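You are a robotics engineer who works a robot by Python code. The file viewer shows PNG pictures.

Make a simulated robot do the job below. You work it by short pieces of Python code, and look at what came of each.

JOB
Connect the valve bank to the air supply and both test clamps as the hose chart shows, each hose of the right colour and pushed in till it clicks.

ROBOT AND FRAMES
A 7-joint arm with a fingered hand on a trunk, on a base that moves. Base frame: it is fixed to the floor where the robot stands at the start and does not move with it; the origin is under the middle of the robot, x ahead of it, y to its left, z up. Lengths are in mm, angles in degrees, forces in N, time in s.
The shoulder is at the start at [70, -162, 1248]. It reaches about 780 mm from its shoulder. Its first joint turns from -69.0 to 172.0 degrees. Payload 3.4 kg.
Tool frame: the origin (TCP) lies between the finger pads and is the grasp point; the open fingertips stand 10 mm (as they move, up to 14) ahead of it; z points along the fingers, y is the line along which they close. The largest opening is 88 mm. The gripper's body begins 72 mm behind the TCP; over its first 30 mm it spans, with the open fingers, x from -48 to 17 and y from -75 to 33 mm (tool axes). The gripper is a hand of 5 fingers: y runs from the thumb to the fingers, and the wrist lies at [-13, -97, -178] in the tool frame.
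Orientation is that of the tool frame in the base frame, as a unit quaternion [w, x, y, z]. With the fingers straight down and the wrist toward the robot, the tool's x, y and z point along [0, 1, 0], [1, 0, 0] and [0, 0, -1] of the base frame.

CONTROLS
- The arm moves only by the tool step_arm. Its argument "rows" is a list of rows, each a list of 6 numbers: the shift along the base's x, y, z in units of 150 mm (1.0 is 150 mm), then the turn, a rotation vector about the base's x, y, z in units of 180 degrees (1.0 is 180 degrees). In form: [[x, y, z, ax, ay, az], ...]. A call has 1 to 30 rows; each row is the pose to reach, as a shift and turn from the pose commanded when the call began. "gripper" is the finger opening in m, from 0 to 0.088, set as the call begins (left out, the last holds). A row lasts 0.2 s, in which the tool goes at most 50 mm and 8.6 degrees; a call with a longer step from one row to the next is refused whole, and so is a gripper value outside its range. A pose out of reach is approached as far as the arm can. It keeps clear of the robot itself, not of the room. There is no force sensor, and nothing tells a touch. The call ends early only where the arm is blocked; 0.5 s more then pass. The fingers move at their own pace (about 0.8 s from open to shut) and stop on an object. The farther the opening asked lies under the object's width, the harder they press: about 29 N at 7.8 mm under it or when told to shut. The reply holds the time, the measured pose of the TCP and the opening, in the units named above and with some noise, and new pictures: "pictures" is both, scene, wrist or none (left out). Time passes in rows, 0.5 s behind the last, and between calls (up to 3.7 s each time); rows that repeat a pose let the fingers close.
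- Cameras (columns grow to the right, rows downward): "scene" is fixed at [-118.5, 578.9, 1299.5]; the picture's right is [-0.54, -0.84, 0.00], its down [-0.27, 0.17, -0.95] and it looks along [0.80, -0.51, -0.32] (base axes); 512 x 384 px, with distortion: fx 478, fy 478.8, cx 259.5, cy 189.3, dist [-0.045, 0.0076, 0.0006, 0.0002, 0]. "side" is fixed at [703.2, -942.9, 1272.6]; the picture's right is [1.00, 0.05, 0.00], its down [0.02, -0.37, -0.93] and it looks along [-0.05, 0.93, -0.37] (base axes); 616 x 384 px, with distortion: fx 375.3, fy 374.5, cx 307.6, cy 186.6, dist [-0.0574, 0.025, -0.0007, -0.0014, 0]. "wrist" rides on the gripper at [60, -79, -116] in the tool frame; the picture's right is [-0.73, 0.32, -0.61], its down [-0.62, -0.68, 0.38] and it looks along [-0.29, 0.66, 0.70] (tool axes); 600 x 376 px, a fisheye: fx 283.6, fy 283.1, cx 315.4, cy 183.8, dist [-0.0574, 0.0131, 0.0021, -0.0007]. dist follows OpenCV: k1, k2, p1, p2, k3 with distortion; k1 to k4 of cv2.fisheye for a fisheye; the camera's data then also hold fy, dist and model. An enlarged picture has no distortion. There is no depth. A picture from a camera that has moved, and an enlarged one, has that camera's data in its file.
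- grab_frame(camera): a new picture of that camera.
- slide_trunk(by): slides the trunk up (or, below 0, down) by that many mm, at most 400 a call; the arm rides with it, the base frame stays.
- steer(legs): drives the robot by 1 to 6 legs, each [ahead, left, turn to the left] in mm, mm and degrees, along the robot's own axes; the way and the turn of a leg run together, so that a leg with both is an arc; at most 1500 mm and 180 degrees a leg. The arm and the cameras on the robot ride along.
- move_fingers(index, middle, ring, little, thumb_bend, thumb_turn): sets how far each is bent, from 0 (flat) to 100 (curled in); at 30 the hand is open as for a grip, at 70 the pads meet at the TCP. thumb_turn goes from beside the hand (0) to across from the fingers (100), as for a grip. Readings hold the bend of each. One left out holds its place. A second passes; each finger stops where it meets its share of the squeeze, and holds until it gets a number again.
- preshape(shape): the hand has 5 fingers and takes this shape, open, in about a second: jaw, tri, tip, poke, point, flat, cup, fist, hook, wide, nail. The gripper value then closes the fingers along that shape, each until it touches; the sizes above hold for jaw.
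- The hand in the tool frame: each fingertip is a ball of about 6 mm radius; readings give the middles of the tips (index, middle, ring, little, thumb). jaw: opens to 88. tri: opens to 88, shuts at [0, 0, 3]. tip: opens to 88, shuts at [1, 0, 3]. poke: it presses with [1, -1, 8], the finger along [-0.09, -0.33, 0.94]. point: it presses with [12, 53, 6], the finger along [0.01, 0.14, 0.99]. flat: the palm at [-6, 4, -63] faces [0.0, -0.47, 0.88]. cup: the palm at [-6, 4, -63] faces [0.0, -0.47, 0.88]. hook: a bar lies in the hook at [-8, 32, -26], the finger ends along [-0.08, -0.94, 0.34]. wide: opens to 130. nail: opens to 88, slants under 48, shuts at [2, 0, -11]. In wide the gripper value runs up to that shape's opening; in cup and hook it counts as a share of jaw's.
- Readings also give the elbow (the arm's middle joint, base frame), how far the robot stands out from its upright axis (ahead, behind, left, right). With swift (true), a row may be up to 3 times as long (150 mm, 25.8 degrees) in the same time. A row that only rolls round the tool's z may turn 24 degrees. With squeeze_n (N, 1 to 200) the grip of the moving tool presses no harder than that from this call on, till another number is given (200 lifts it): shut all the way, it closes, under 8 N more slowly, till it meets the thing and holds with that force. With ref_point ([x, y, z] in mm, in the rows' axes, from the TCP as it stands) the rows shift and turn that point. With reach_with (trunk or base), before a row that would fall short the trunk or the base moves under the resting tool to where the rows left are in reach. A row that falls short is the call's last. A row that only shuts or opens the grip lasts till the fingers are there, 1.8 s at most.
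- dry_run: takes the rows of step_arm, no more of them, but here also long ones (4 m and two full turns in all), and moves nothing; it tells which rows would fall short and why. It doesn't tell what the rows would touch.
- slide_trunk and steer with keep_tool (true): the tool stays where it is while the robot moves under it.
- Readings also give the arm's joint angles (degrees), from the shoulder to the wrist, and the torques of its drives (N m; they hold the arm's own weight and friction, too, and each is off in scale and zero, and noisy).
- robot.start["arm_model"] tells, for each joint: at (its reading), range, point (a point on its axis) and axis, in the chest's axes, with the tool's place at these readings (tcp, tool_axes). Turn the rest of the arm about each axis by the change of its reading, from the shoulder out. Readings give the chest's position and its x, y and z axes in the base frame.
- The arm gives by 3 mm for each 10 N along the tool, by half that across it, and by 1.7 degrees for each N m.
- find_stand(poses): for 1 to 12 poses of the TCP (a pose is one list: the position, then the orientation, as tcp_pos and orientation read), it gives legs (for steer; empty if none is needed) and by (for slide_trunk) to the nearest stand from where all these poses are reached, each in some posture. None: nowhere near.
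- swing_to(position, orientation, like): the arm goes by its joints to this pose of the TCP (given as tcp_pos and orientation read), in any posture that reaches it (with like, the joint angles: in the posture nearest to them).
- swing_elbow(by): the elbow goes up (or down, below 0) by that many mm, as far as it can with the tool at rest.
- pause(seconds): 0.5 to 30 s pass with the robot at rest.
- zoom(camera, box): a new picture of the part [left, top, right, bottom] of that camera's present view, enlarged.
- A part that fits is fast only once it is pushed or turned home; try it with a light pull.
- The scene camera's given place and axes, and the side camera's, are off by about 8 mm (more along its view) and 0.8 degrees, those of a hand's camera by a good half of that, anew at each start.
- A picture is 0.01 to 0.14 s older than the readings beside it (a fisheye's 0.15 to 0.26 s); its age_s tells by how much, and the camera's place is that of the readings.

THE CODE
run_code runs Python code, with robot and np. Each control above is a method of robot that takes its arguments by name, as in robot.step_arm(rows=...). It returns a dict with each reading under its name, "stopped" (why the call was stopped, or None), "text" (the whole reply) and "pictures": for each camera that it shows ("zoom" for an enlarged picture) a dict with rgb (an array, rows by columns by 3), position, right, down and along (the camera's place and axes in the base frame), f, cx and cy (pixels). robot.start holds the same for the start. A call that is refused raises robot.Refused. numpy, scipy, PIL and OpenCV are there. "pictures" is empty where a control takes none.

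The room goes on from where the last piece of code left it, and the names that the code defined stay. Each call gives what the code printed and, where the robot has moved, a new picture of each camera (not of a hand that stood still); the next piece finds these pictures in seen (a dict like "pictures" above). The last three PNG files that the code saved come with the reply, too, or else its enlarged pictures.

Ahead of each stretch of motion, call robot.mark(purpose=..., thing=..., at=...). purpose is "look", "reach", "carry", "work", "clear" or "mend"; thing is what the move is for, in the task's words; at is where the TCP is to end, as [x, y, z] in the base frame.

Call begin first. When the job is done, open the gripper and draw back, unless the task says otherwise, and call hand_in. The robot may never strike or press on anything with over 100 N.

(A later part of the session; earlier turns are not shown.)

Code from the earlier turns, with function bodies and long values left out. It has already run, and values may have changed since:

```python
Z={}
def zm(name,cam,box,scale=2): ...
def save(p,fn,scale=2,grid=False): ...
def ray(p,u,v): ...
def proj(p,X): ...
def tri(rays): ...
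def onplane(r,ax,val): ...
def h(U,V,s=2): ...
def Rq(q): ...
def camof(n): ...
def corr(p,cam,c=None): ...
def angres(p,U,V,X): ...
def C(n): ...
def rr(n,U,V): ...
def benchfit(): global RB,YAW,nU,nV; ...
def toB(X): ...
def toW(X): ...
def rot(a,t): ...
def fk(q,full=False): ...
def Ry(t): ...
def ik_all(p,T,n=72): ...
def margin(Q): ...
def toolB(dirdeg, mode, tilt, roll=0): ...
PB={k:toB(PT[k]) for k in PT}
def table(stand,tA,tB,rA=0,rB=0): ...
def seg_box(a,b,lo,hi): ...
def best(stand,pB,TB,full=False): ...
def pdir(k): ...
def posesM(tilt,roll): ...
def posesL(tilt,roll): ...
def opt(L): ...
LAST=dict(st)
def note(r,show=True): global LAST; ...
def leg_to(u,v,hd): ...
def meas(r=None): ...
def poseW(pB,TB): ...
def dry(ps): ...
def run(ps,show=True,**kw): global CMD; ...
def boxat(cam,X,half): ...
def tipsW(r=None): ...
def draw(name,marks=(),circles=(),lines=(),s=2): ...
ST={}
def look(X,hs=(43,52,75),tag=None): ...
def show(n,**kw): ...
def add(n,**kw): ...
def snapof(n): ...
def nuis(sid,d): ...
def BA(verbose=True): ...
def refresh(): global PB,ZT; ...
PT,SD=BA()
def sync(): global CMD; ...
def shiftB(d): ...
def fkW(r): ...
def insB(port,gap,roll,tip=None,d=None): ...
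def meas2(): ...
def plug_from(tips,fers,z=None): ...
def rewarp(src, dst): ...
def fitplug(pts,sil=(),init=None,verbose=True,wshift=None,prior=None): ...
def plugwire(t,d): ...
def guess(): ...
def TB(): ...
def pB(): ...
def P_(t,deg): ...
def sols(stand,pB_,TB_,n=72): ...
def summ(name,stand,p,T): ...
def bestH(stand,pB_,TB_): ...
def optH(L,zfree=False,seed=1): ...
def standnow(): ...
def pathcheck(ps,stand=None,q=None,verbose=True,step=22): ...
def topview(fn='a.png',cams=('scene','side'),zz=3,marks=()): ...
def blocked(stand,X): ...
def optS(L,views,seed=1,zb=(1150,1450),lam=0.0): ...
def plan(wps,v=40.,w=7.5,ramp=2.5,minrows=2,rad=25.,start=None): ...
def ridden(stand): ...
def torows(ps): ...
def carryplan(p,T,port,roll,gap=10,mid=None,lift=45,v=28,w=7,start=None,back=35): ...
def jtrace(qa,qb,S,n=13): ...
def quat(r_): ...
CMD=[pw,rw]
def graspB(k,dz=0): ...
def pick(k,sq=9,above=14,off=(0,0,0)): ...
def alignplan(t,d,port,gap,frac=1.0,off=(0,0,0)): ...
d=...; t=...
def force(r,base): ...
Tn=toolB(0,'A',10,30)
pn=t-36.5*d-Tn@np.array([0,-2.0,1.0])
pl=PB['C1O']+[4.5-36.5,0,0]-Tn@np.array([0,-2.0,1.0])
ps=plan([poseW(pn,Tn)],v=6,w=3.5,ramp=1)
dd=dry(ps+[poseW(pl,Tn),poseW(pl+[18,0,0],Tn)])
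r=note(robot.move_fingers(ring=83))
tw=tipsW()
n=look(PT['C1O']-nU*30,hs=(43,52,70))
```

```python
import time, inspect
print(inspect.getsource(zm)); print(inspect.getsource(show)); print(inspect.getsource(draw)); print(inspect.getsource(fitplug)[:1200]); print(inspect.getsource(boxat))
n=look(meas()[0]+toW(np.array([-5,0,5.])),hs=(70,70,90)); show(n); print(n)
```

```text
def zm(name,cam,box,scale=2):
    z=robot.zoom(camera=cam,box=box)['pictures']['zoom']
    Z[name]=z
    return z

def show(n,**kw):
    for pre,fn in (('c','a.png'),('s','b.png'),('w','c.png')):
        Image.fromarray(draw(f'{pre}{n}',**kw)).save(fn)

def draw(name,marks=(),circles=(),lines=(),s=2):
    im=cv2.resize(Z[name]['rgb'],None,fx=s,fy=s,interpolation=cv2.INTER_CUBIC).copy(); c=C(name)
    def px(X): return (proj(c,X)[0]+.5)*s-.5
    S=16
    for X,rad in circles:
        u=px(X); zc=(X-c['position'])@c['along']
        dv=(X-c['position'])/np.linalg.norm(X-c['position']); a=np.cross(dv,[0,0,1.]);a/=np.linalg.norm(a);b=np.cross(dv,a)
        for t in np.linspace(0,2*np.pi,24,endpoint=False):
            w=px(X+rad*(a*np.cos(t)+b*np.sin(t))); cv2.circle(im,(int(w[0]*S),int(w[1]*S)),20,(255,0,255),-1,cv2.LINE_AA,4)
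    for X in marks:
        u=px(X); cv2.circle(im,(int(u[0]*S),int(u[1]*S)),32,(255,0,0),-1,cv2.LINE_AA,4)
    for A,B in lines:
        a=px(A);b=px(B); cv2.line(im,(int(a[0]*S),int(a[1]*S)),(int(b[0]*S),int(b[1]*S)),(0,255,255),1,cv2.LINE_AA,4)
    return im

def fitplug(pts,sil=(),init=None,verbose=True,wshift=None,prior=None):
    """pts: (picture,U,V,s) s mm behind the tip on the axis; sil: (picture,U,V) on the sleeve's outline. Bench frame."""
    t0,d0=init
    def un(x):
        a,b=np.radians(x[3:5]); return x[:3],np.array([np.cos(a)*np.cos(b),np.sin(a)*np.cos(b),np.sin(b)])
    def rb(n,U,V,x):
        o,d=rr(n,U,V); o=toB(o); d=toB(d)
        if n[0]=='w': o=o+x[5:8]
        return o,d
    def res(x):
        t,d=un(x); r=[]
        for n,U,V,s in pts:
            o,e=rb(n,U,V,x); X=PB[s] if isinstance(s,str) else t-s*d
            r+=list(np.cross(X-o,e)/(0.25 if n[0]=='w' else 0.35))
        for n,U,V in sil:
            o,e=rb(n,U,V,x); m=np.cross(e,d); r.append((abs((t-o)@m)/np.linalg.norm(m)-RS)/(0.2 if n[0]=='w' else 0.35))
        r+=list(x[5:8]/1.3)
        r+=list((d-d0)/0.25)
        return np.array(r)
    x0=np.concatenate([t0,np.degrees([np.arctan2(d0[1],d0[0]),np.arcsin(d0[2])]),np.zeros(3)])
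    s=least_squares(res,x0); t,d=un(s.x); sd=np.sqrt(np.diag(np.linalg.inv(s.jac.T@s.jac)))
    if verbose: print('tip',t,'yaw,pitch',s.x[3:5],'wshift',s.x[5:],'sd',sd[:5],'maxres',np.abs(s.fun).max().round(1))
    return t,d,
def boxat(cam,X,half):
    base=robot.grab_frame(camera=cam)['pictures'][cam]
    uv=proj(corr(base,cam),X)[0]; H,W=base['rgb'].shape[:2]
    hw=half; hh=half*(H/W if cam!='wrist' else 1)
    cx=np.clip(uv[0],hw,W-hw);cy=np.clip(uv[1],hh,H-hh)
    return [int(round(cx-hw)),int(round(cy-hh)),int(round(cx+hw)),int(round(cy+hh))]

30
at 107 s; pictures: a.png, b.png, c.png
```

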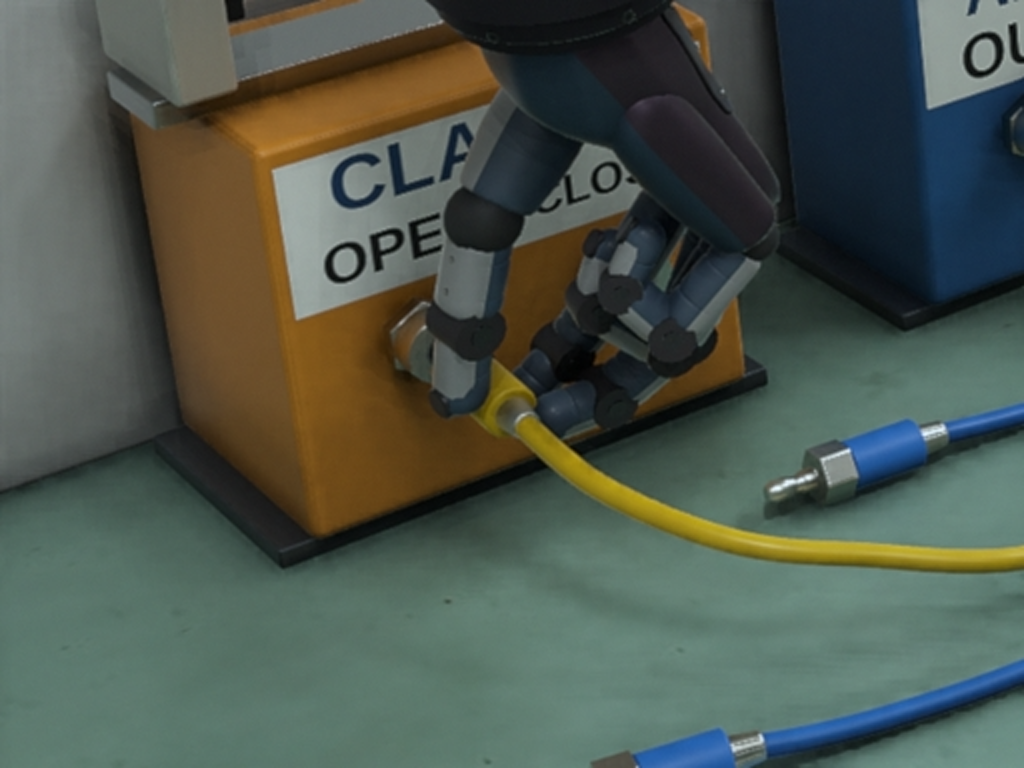

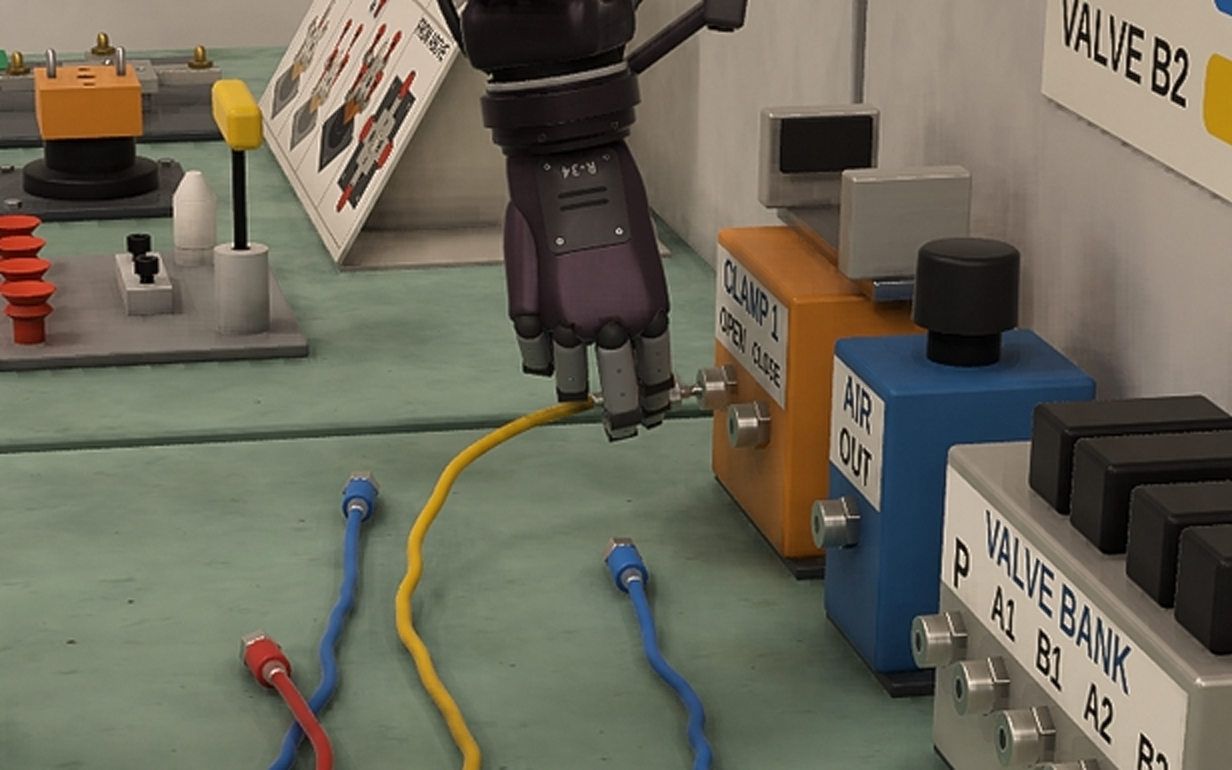

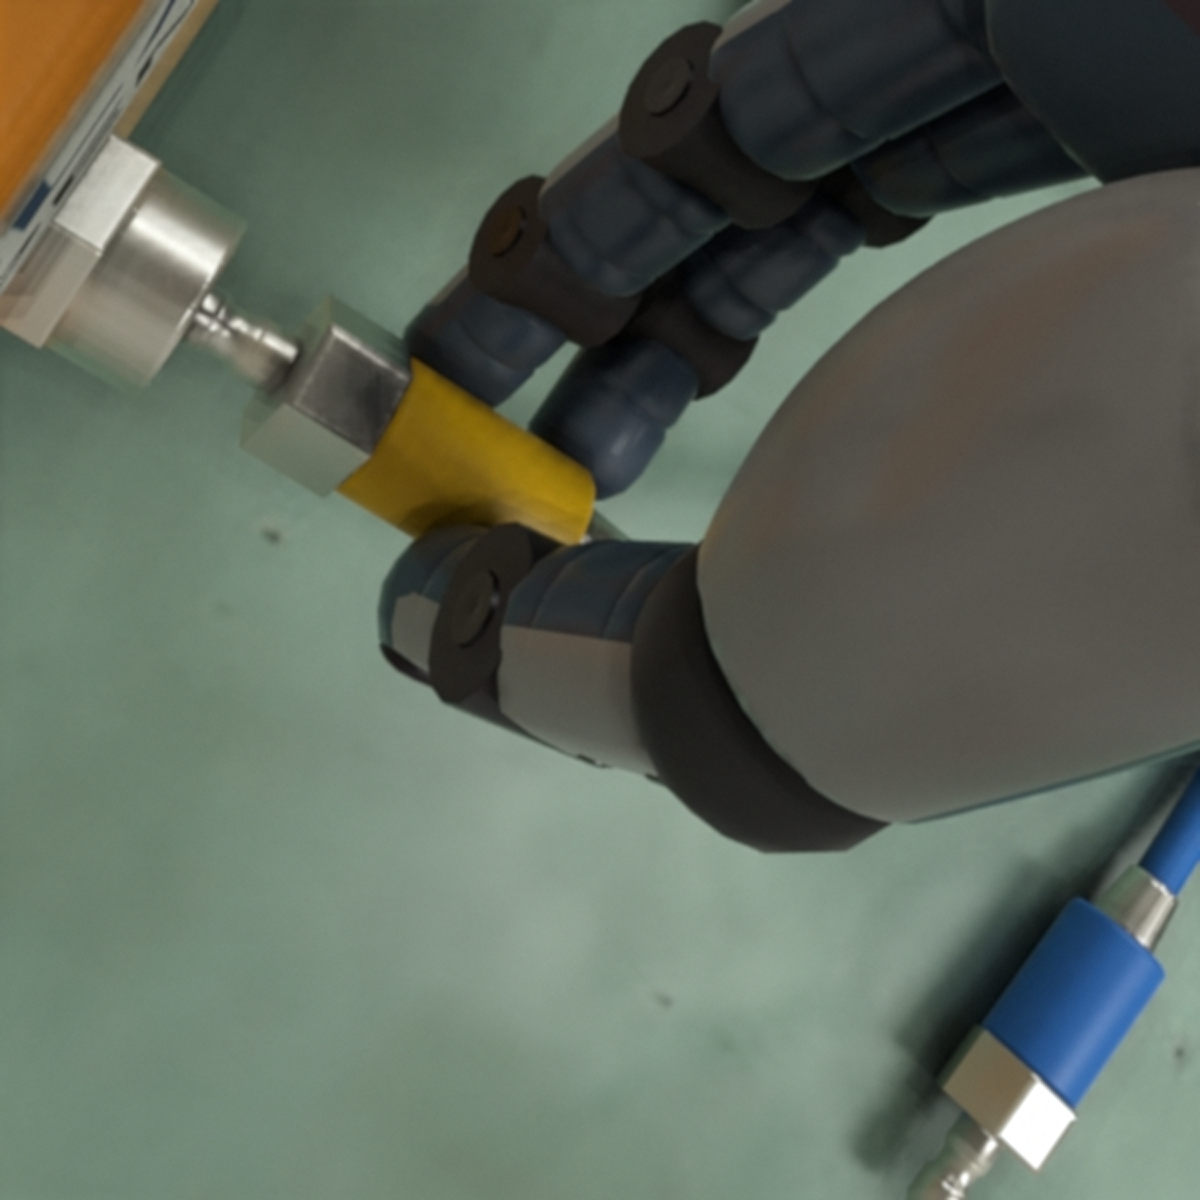

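```python
robot.mark(purpose='work',thing='yellow hose plug into CLAMP 1 OPEN',at=[float(x) for x in CMD[0]+toW(np.array([10,0,0.]))])
r=note(robot.move_fingers(ring=83)); print(r['bend'],r['fingertips'],r['joint torques'])
```

```text
t 107.7 stopped None tcpB [783.99 271.09 876.4 ] w 8.8 q [97.4, 19.9, -126.4, 57.7, -75.8, 67.6, -28.2]
[63.0, 66.0, 94.0, 100.0, 66.0, 100.0] [[8.2, 9.4, 4.5], [-7.3, 9.8, 2.8], [-21.1, -5.9, -45.1], [-30.8, -4.9, -57.4], [0.1, -11.7, 2.6]] [17.91, -0.56, 4.76, -2.27, -0.48, -0.59, 0.06]
at 108 s; pictures: scene, wrist, side
```

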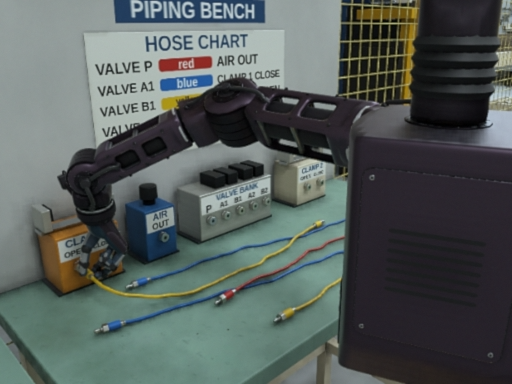

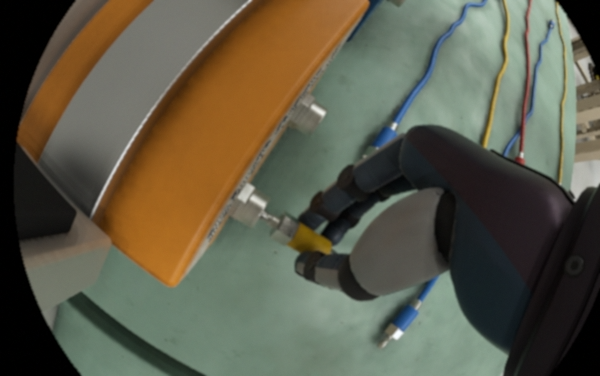

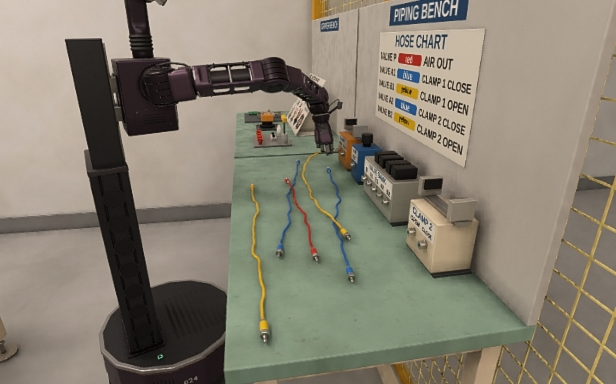

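```python
r=run([shiftB([0,0,0])],squeeze_n=10); print(r['bend'],r['fingertips'],r['joint torques'])
r=note(robot.move_fingers(ring=83)); print(r['bend'],r['fingertips'],r['joint torques'])
n=look(meas()[0]+toW(np.array([-5,0,5.])),hs=(50,52,90)); show(n); print(n)
```

```text
t 108.0 stopped None tcpB [783.57 271.49 876.3 ] w 8.9 q [97.4, 19.9, -126.4, 57.7, -75.8, 67.5, -28.2]
  err pos [-1.12 -0.04  0.58] rot [-0.01  0.3  -0.07]
[63.0, 66.0, 94.0, 100.0, 66.0, 100.0] [[8.2, 9.4, 4.5], [-7.3, 9.8, 2.8], [-20.9, -6.1, -44.8], [-30.8, -4.9, -57.4], [0.1, -11.7, 2.6]] [17.8, -0.49, 4.59, -2.11, -0.47, -0.54, 0.05]
t 108.9 stopped None tcpB [783.59 271.59 876.3 ] w 8.9 q [97.4, 19.9, -126.4, 57.7, -75.8, 67.5, -28.2]
[63.0, 66.0, 91.0, 100.0, 66.0, 100.0] [[8.2, 9.4, 4.5], [-7.3, 9.8, 2.8], [-20.7, -8.9, -40.2], [-30.8, -4.9, -57.4], [0.1, -11.7, 2.6]] [17.77, -0.52, 4.62, -2.15, -0.47, -0.52, 0.06]
31
at 109 s; pictures: scene, wrist, side, a.png, b.png, c.png
```

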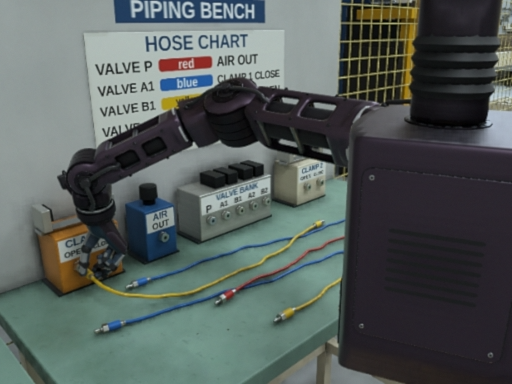

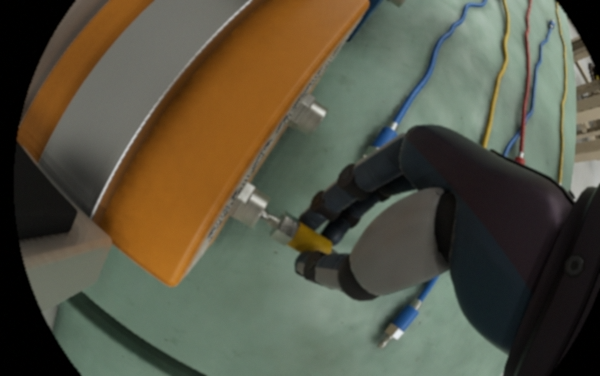

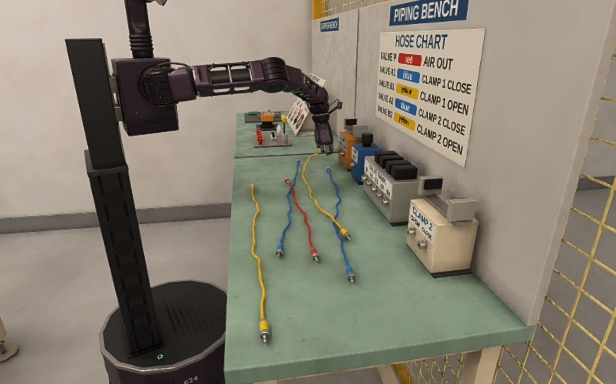

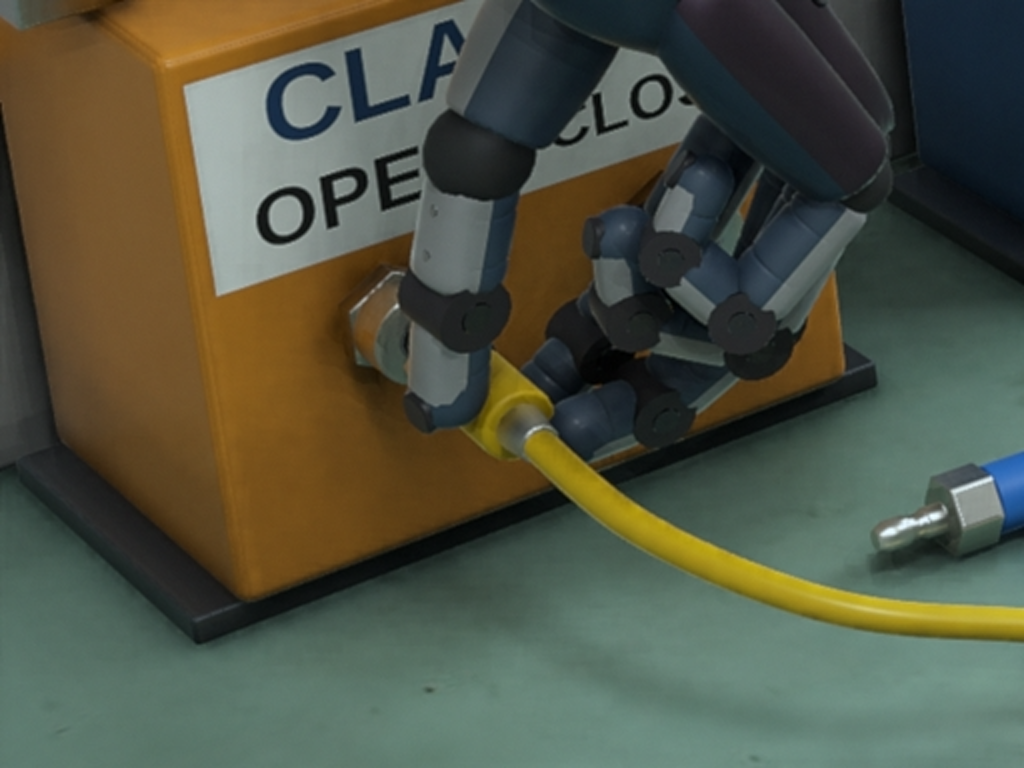

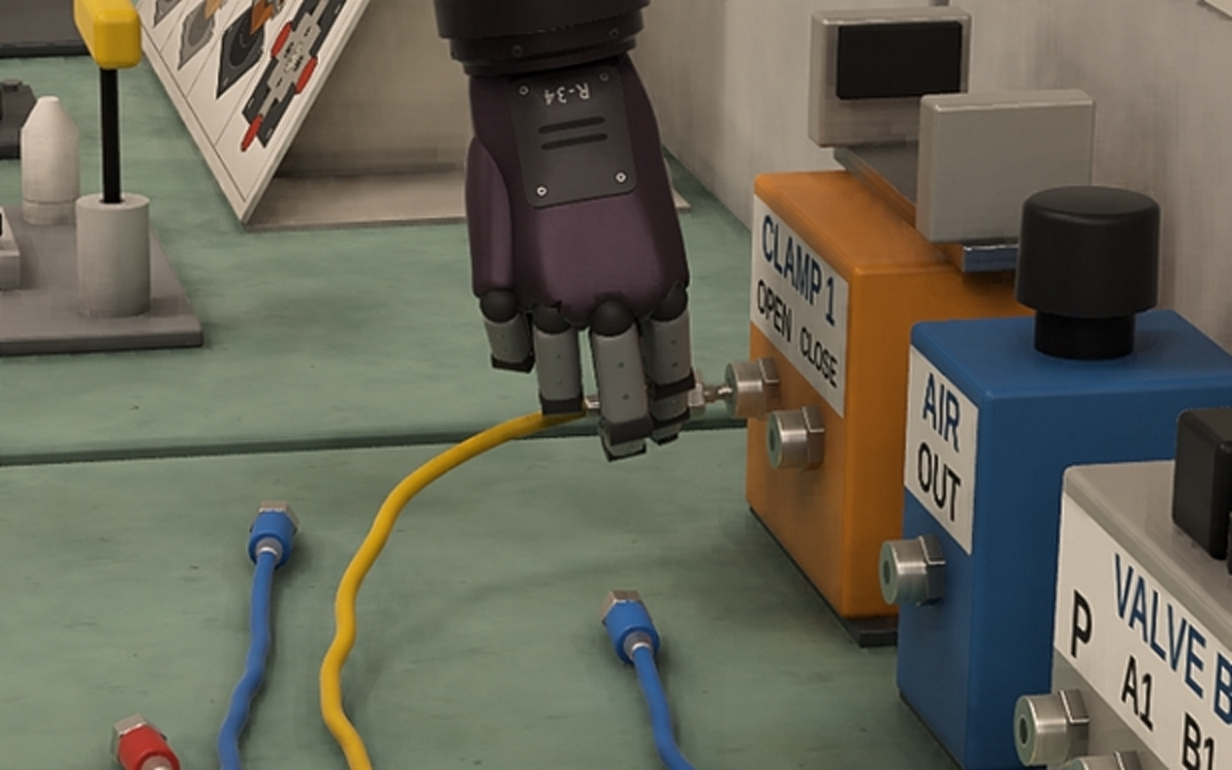

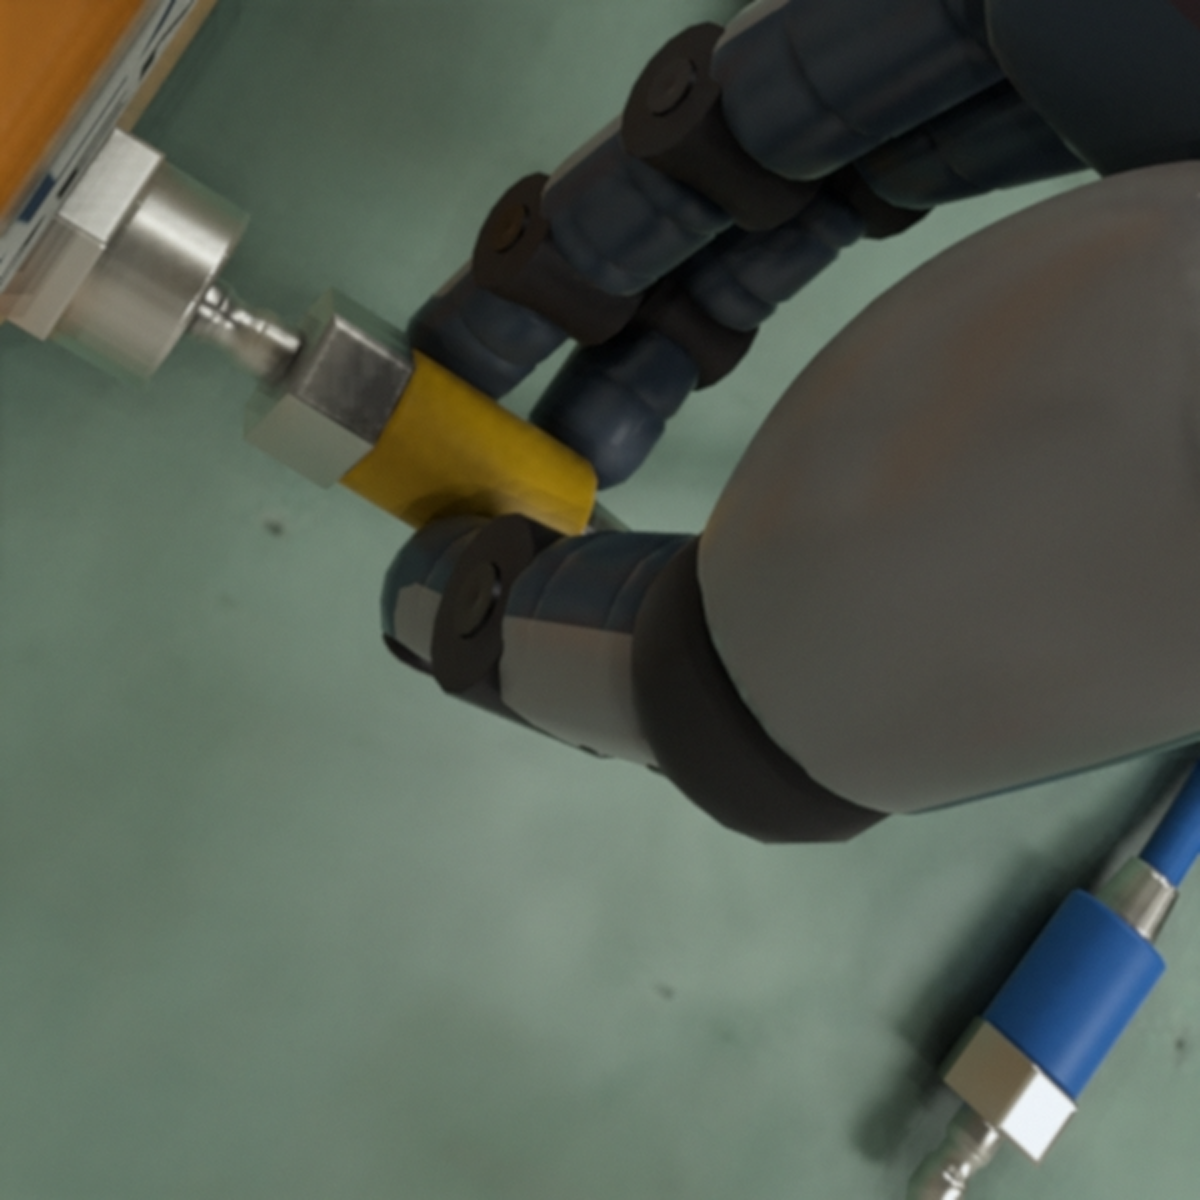

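```python
for i in range(4):
    r=note(robot.move_fingers(ring=78),show=False); print(r['bend'],r['fingertips'])
    if r['bend'][2]<=80: break
n=look(meas()[0]+toW(np.array([-5,0,5.])),hs=(43,52,90)); show(n); print(n)
```

```text
[63.0, 66.0, 88.0, 100.0, 66.0, 100.0] [[8.2, 9.4, 4.5], [-7.3, 9.8, 2.8], [-21.1, -7.8, -34.8], [-30.8, -4.9, -57.4], [0.1, -11.7, 2.6]]
[63.0, 66.0, 86.0, 100.0, 66.0, 100.0] [[8.2, 9.4, 4.5], [-7.3, 9.8, 2.8], [-20.4, -8.8, -29.8], [-30.8, -4.9, -57.4], [0.1, -11.7, 2.6]]
[63.0, 66.0, 84.0, 100.0, 66.0, 100.0] [[8.2, 9.4, 4.5], [-7.3, 9.8, 2.8], [-21.1, -9.1, -26.5], [-30.8, -4.9, -57.4], [0.1, -11.7, 2.6]]
[63.0, 66.0, 83.0, 100.0, 66.0, 100.0] [[8.2, 9.4, 4.5], [-7.3, 9.8, 2.8], [-20.5, -8.8, -22.9], [-30.8, -4.9, -57.4], [0.1, -11.7, 2.6]]
32
at 113 s; pictures: scene, wrist, side, a.png, b.png, c.png
```

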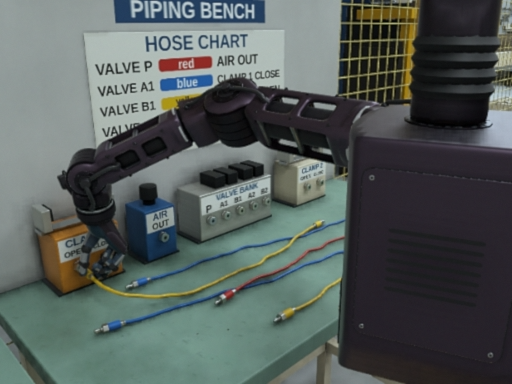

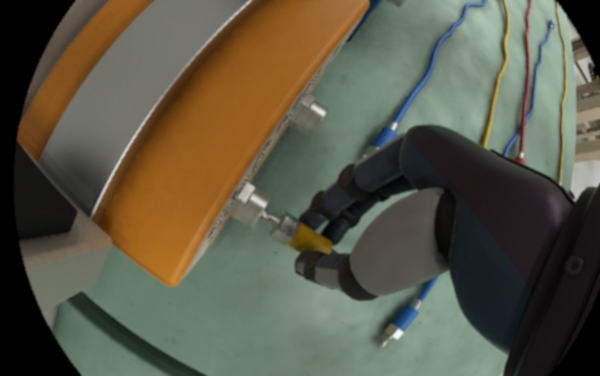

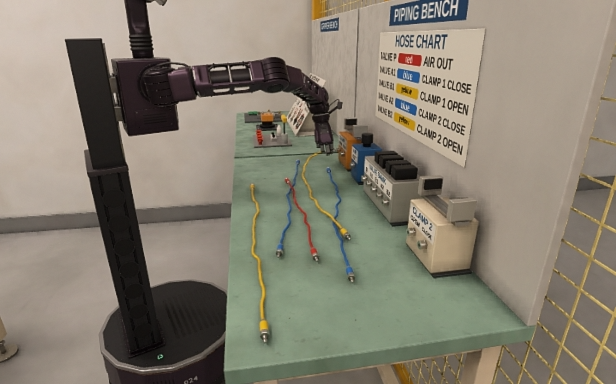

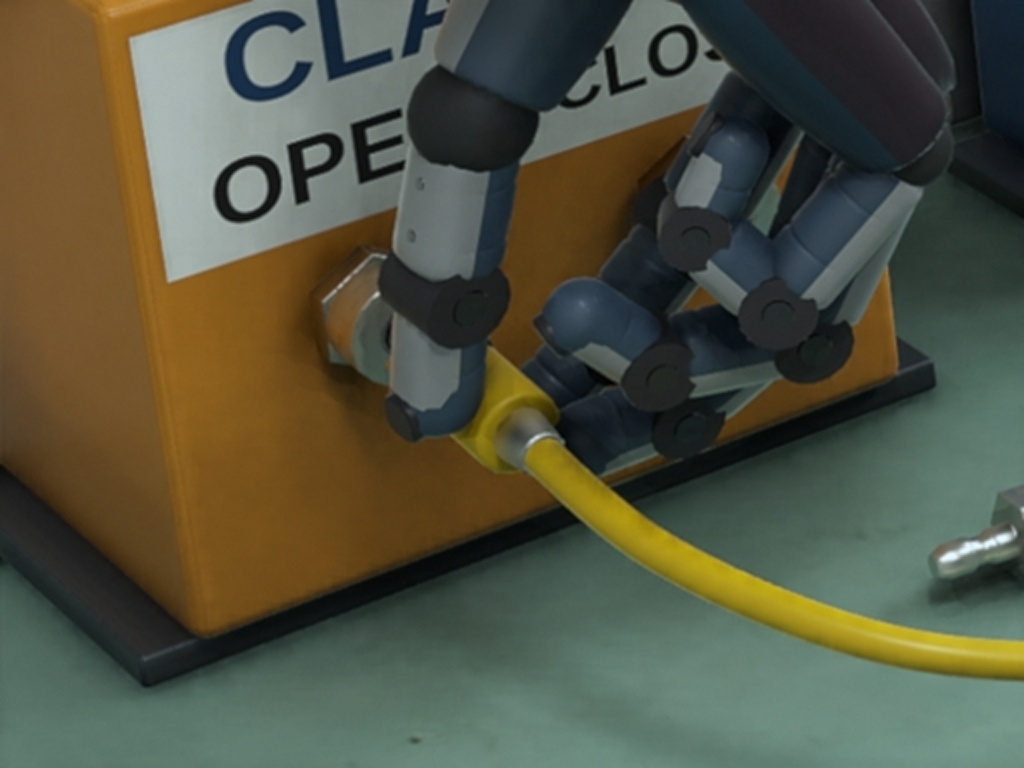

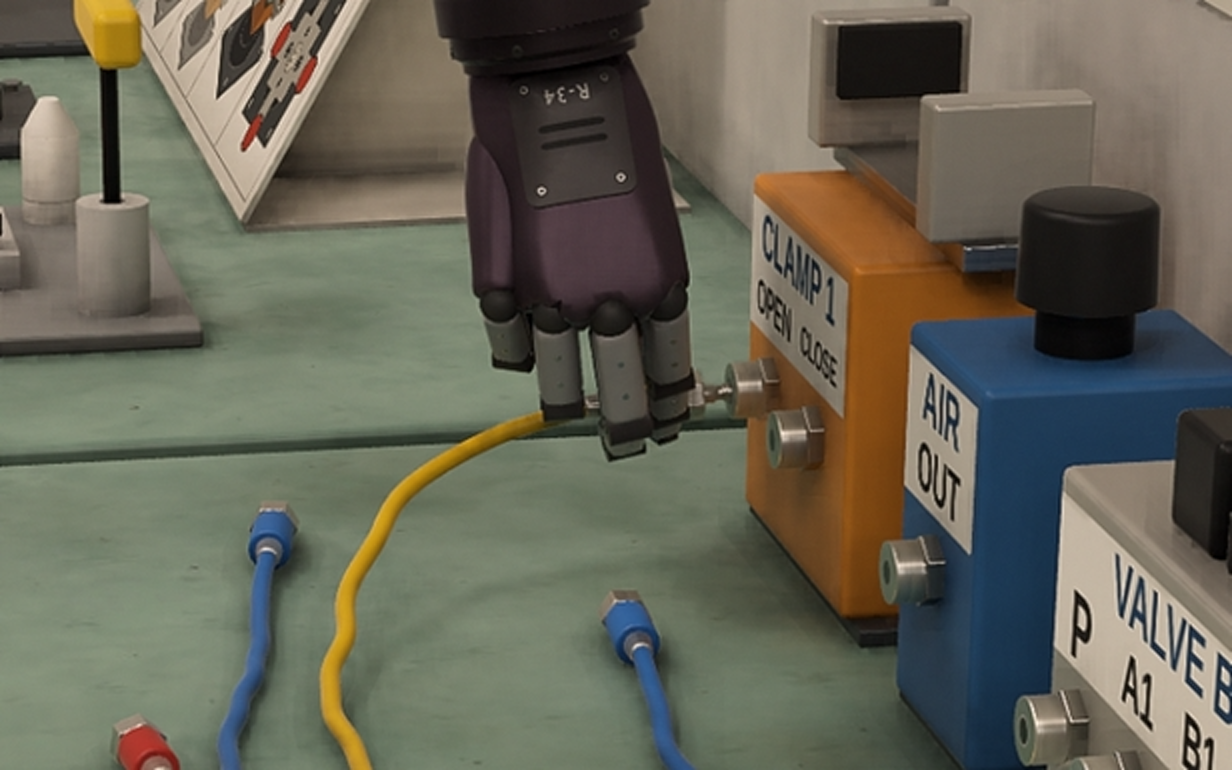

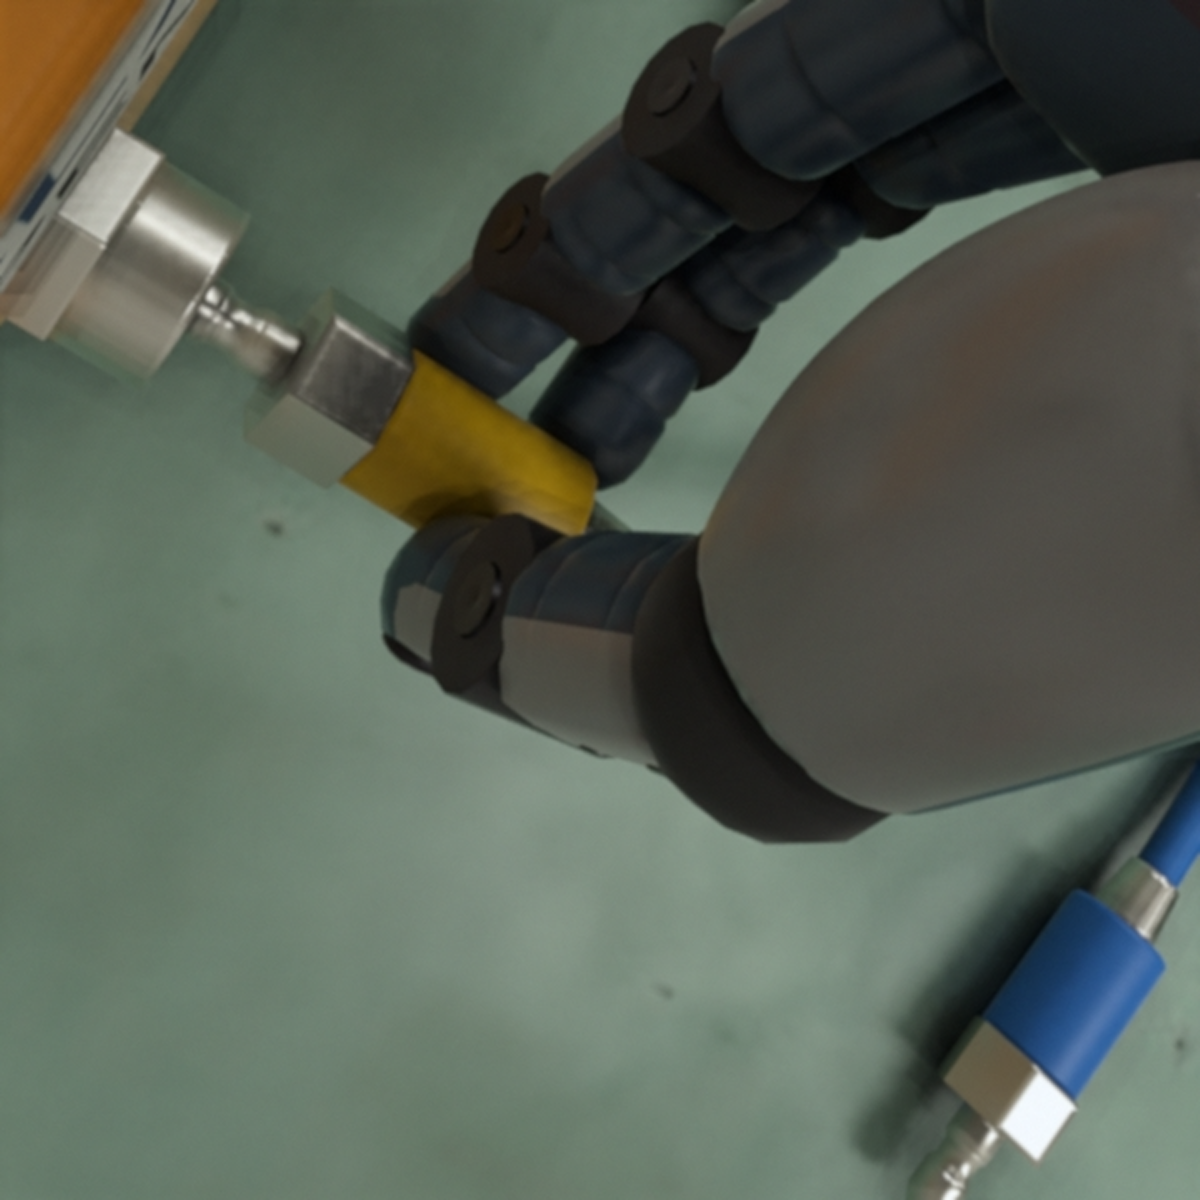

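```python
r=note(robot.move_fingers(ring=60),show=False); print(r['bend'],r['fingertips'],r['joint torques'])
n=look(meas()[0]+toW(np.array([-5,0,5.])),hs=(43,52,90)); show(n); print(n)
```

```text
[63.0, 66.0, 77.0, 100.0, 66.0, 100.0] [[8.2, 9.4, 4.5], [-7.3, 9.8, 2.8], [-21.6, -1.4, -15.5], [-30.8, -4.9, -57.4], [0.1, -11.7, 2.6]] [17.77, -0.56, 4.52, -2.15, -0.47, -0.52, 0.08]
33
at 113 s; pictures: scene, wrist, side, a.png, b.png, c.png
```

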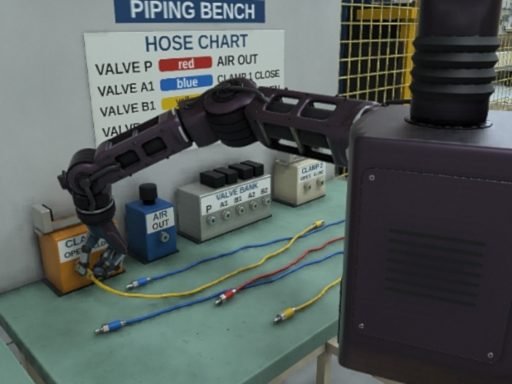

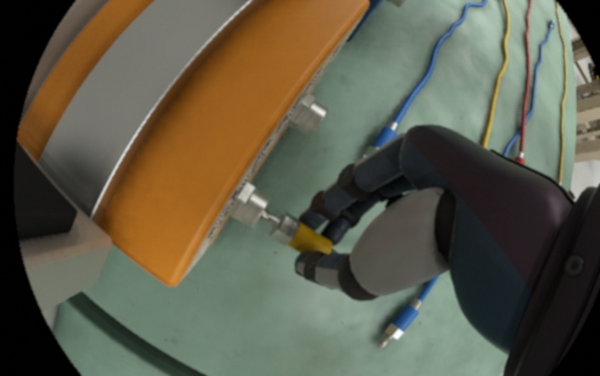

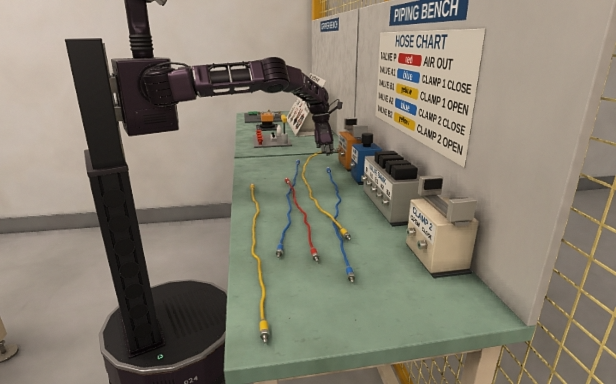

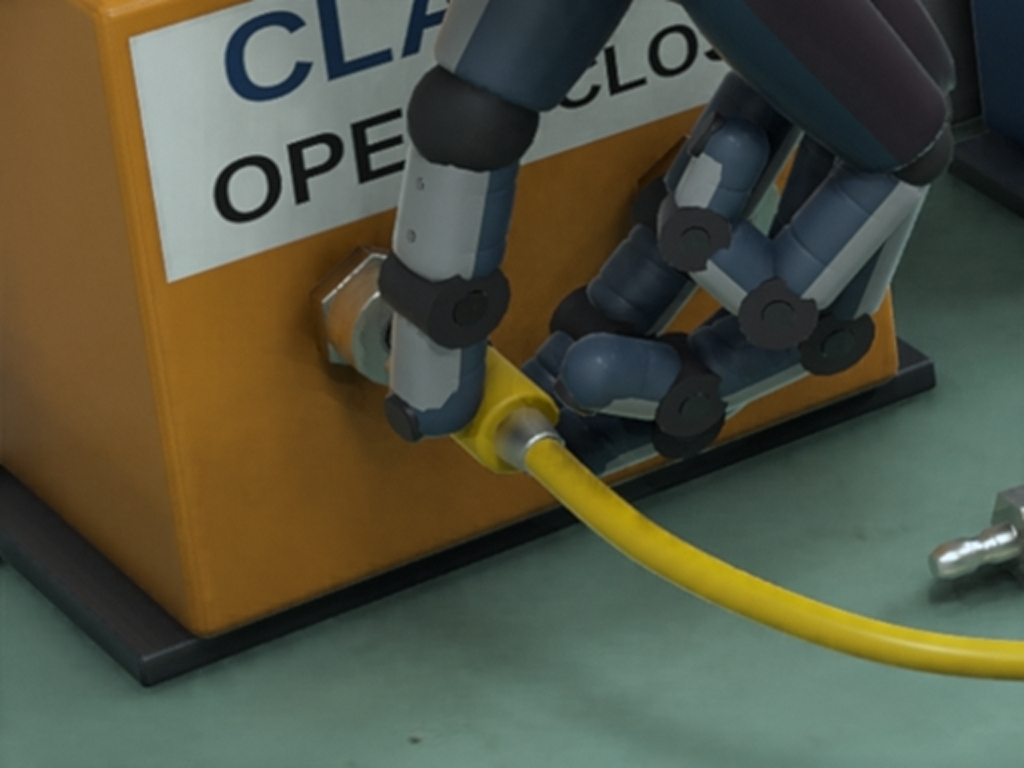

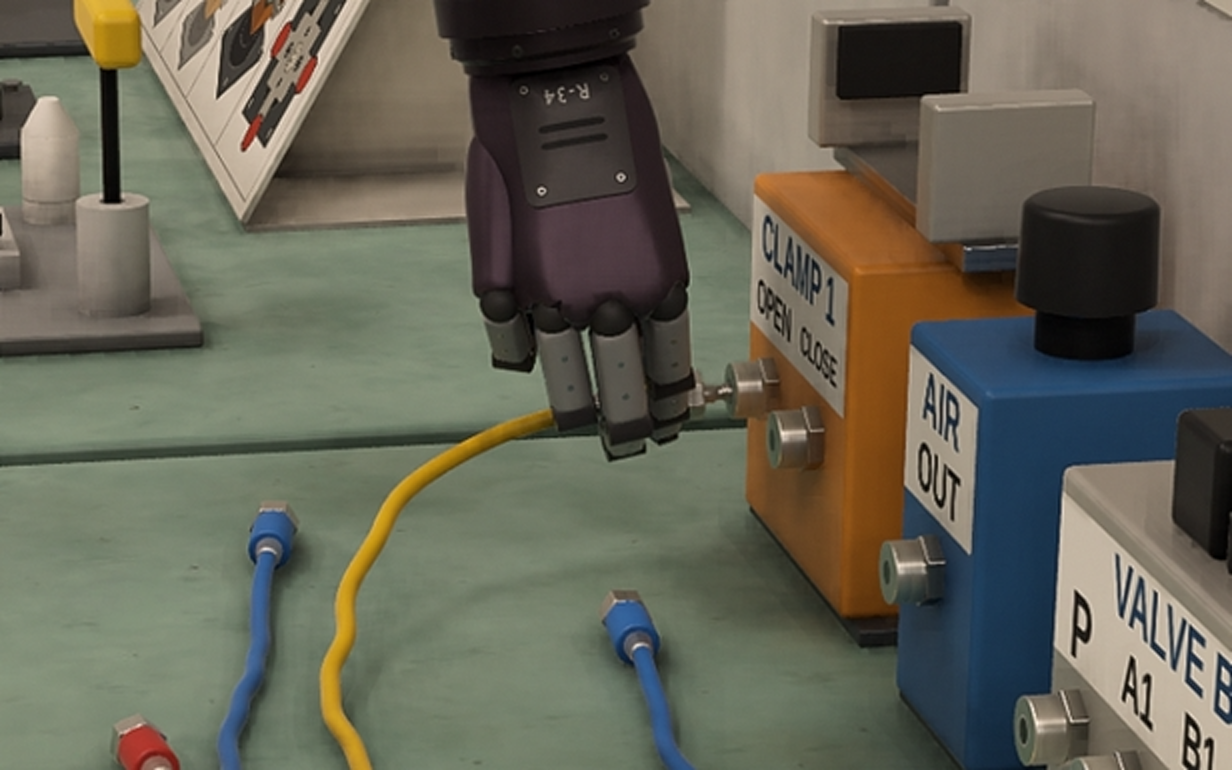

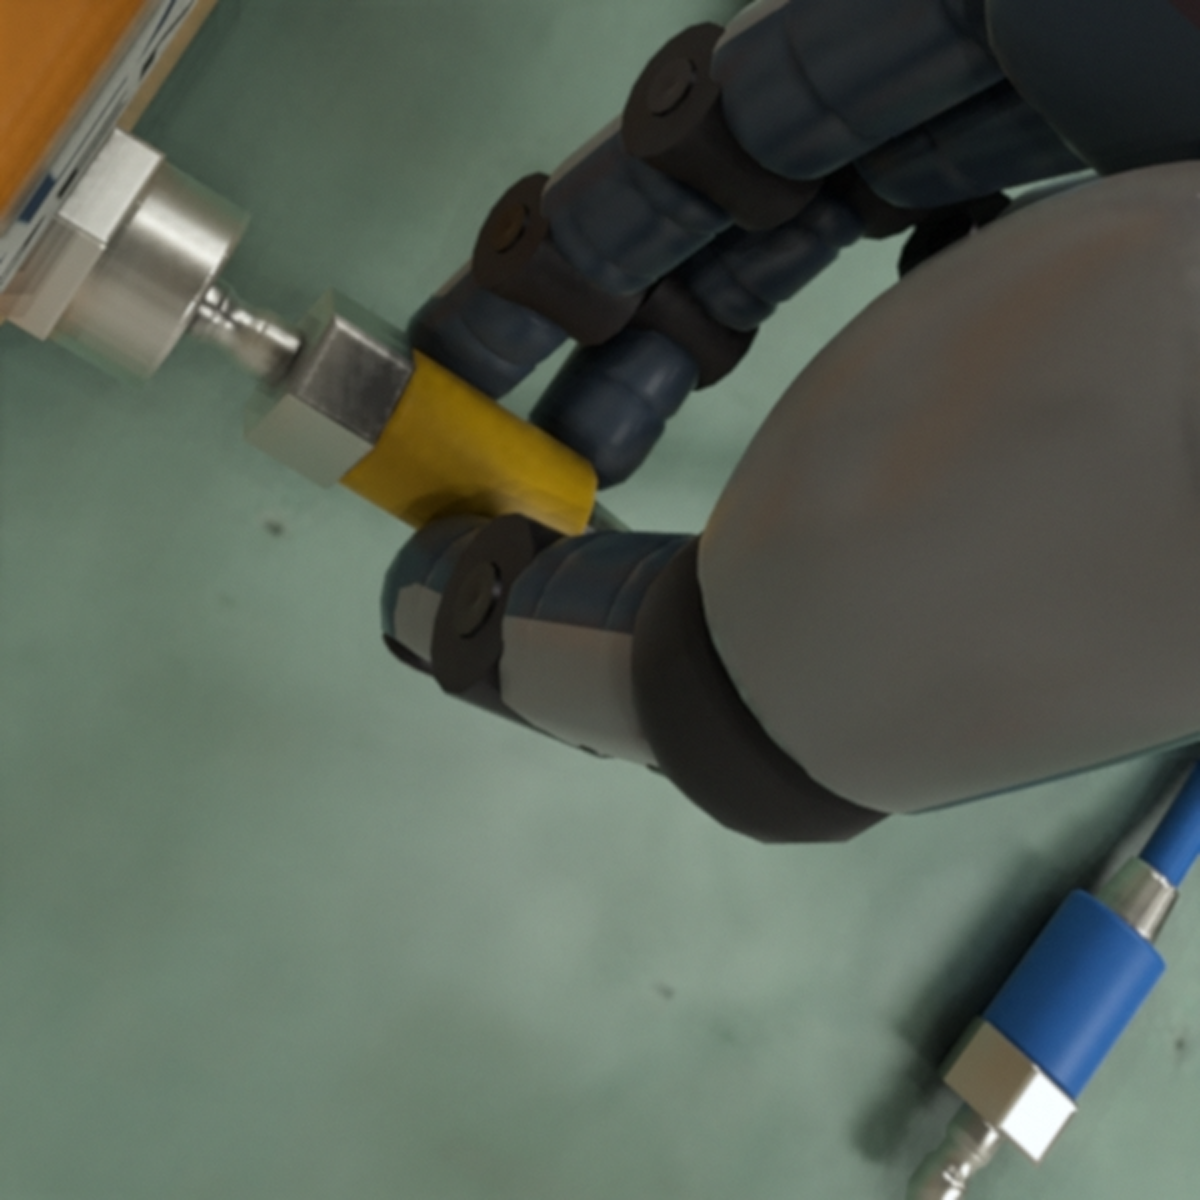

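```python
r=note(robot.move_fingers(ring=60),show=False); print(r['bend'],r['fingertips'],r['joint torques'])
n=look(meas()[0]+toW(np.array([-5,0,5.])),hs=(43,52,90)); 
t_=PB['C1O']+[4,0,0]
show(n,lines=plugwire(t_,np.array([1.,0,0])),circles=[(x,6) for x in tipsW()[[0,1,2,4]]]); print(n, toB(tipsW())-PB['C1O'])
```

```text
[63.0, 66.0, 71.0, 100.0, 66.0, 100.0] [[8.2, 9.4, 4.5], [-7.3, 9.8, 2.8], [-21.5, 9.3, -7.0], [-30.8, -4.9, -57.4], [0.1, -11.7, 2.6]] [17.72, -0.57, 4.61, -2.17, -0.47, -0.51, 0.05]
34 [[-24.2   -8.43  -7.27]
 [-39.77  -8.22  -8.27]
 [-55.43 -11.34  -1.71]
 [-73.1  -23.1   47.05]
 [-32.39   9.62   3.76]]
at 114 s; pictures: scene, wrist, side, a.png, b.png, c.png
```

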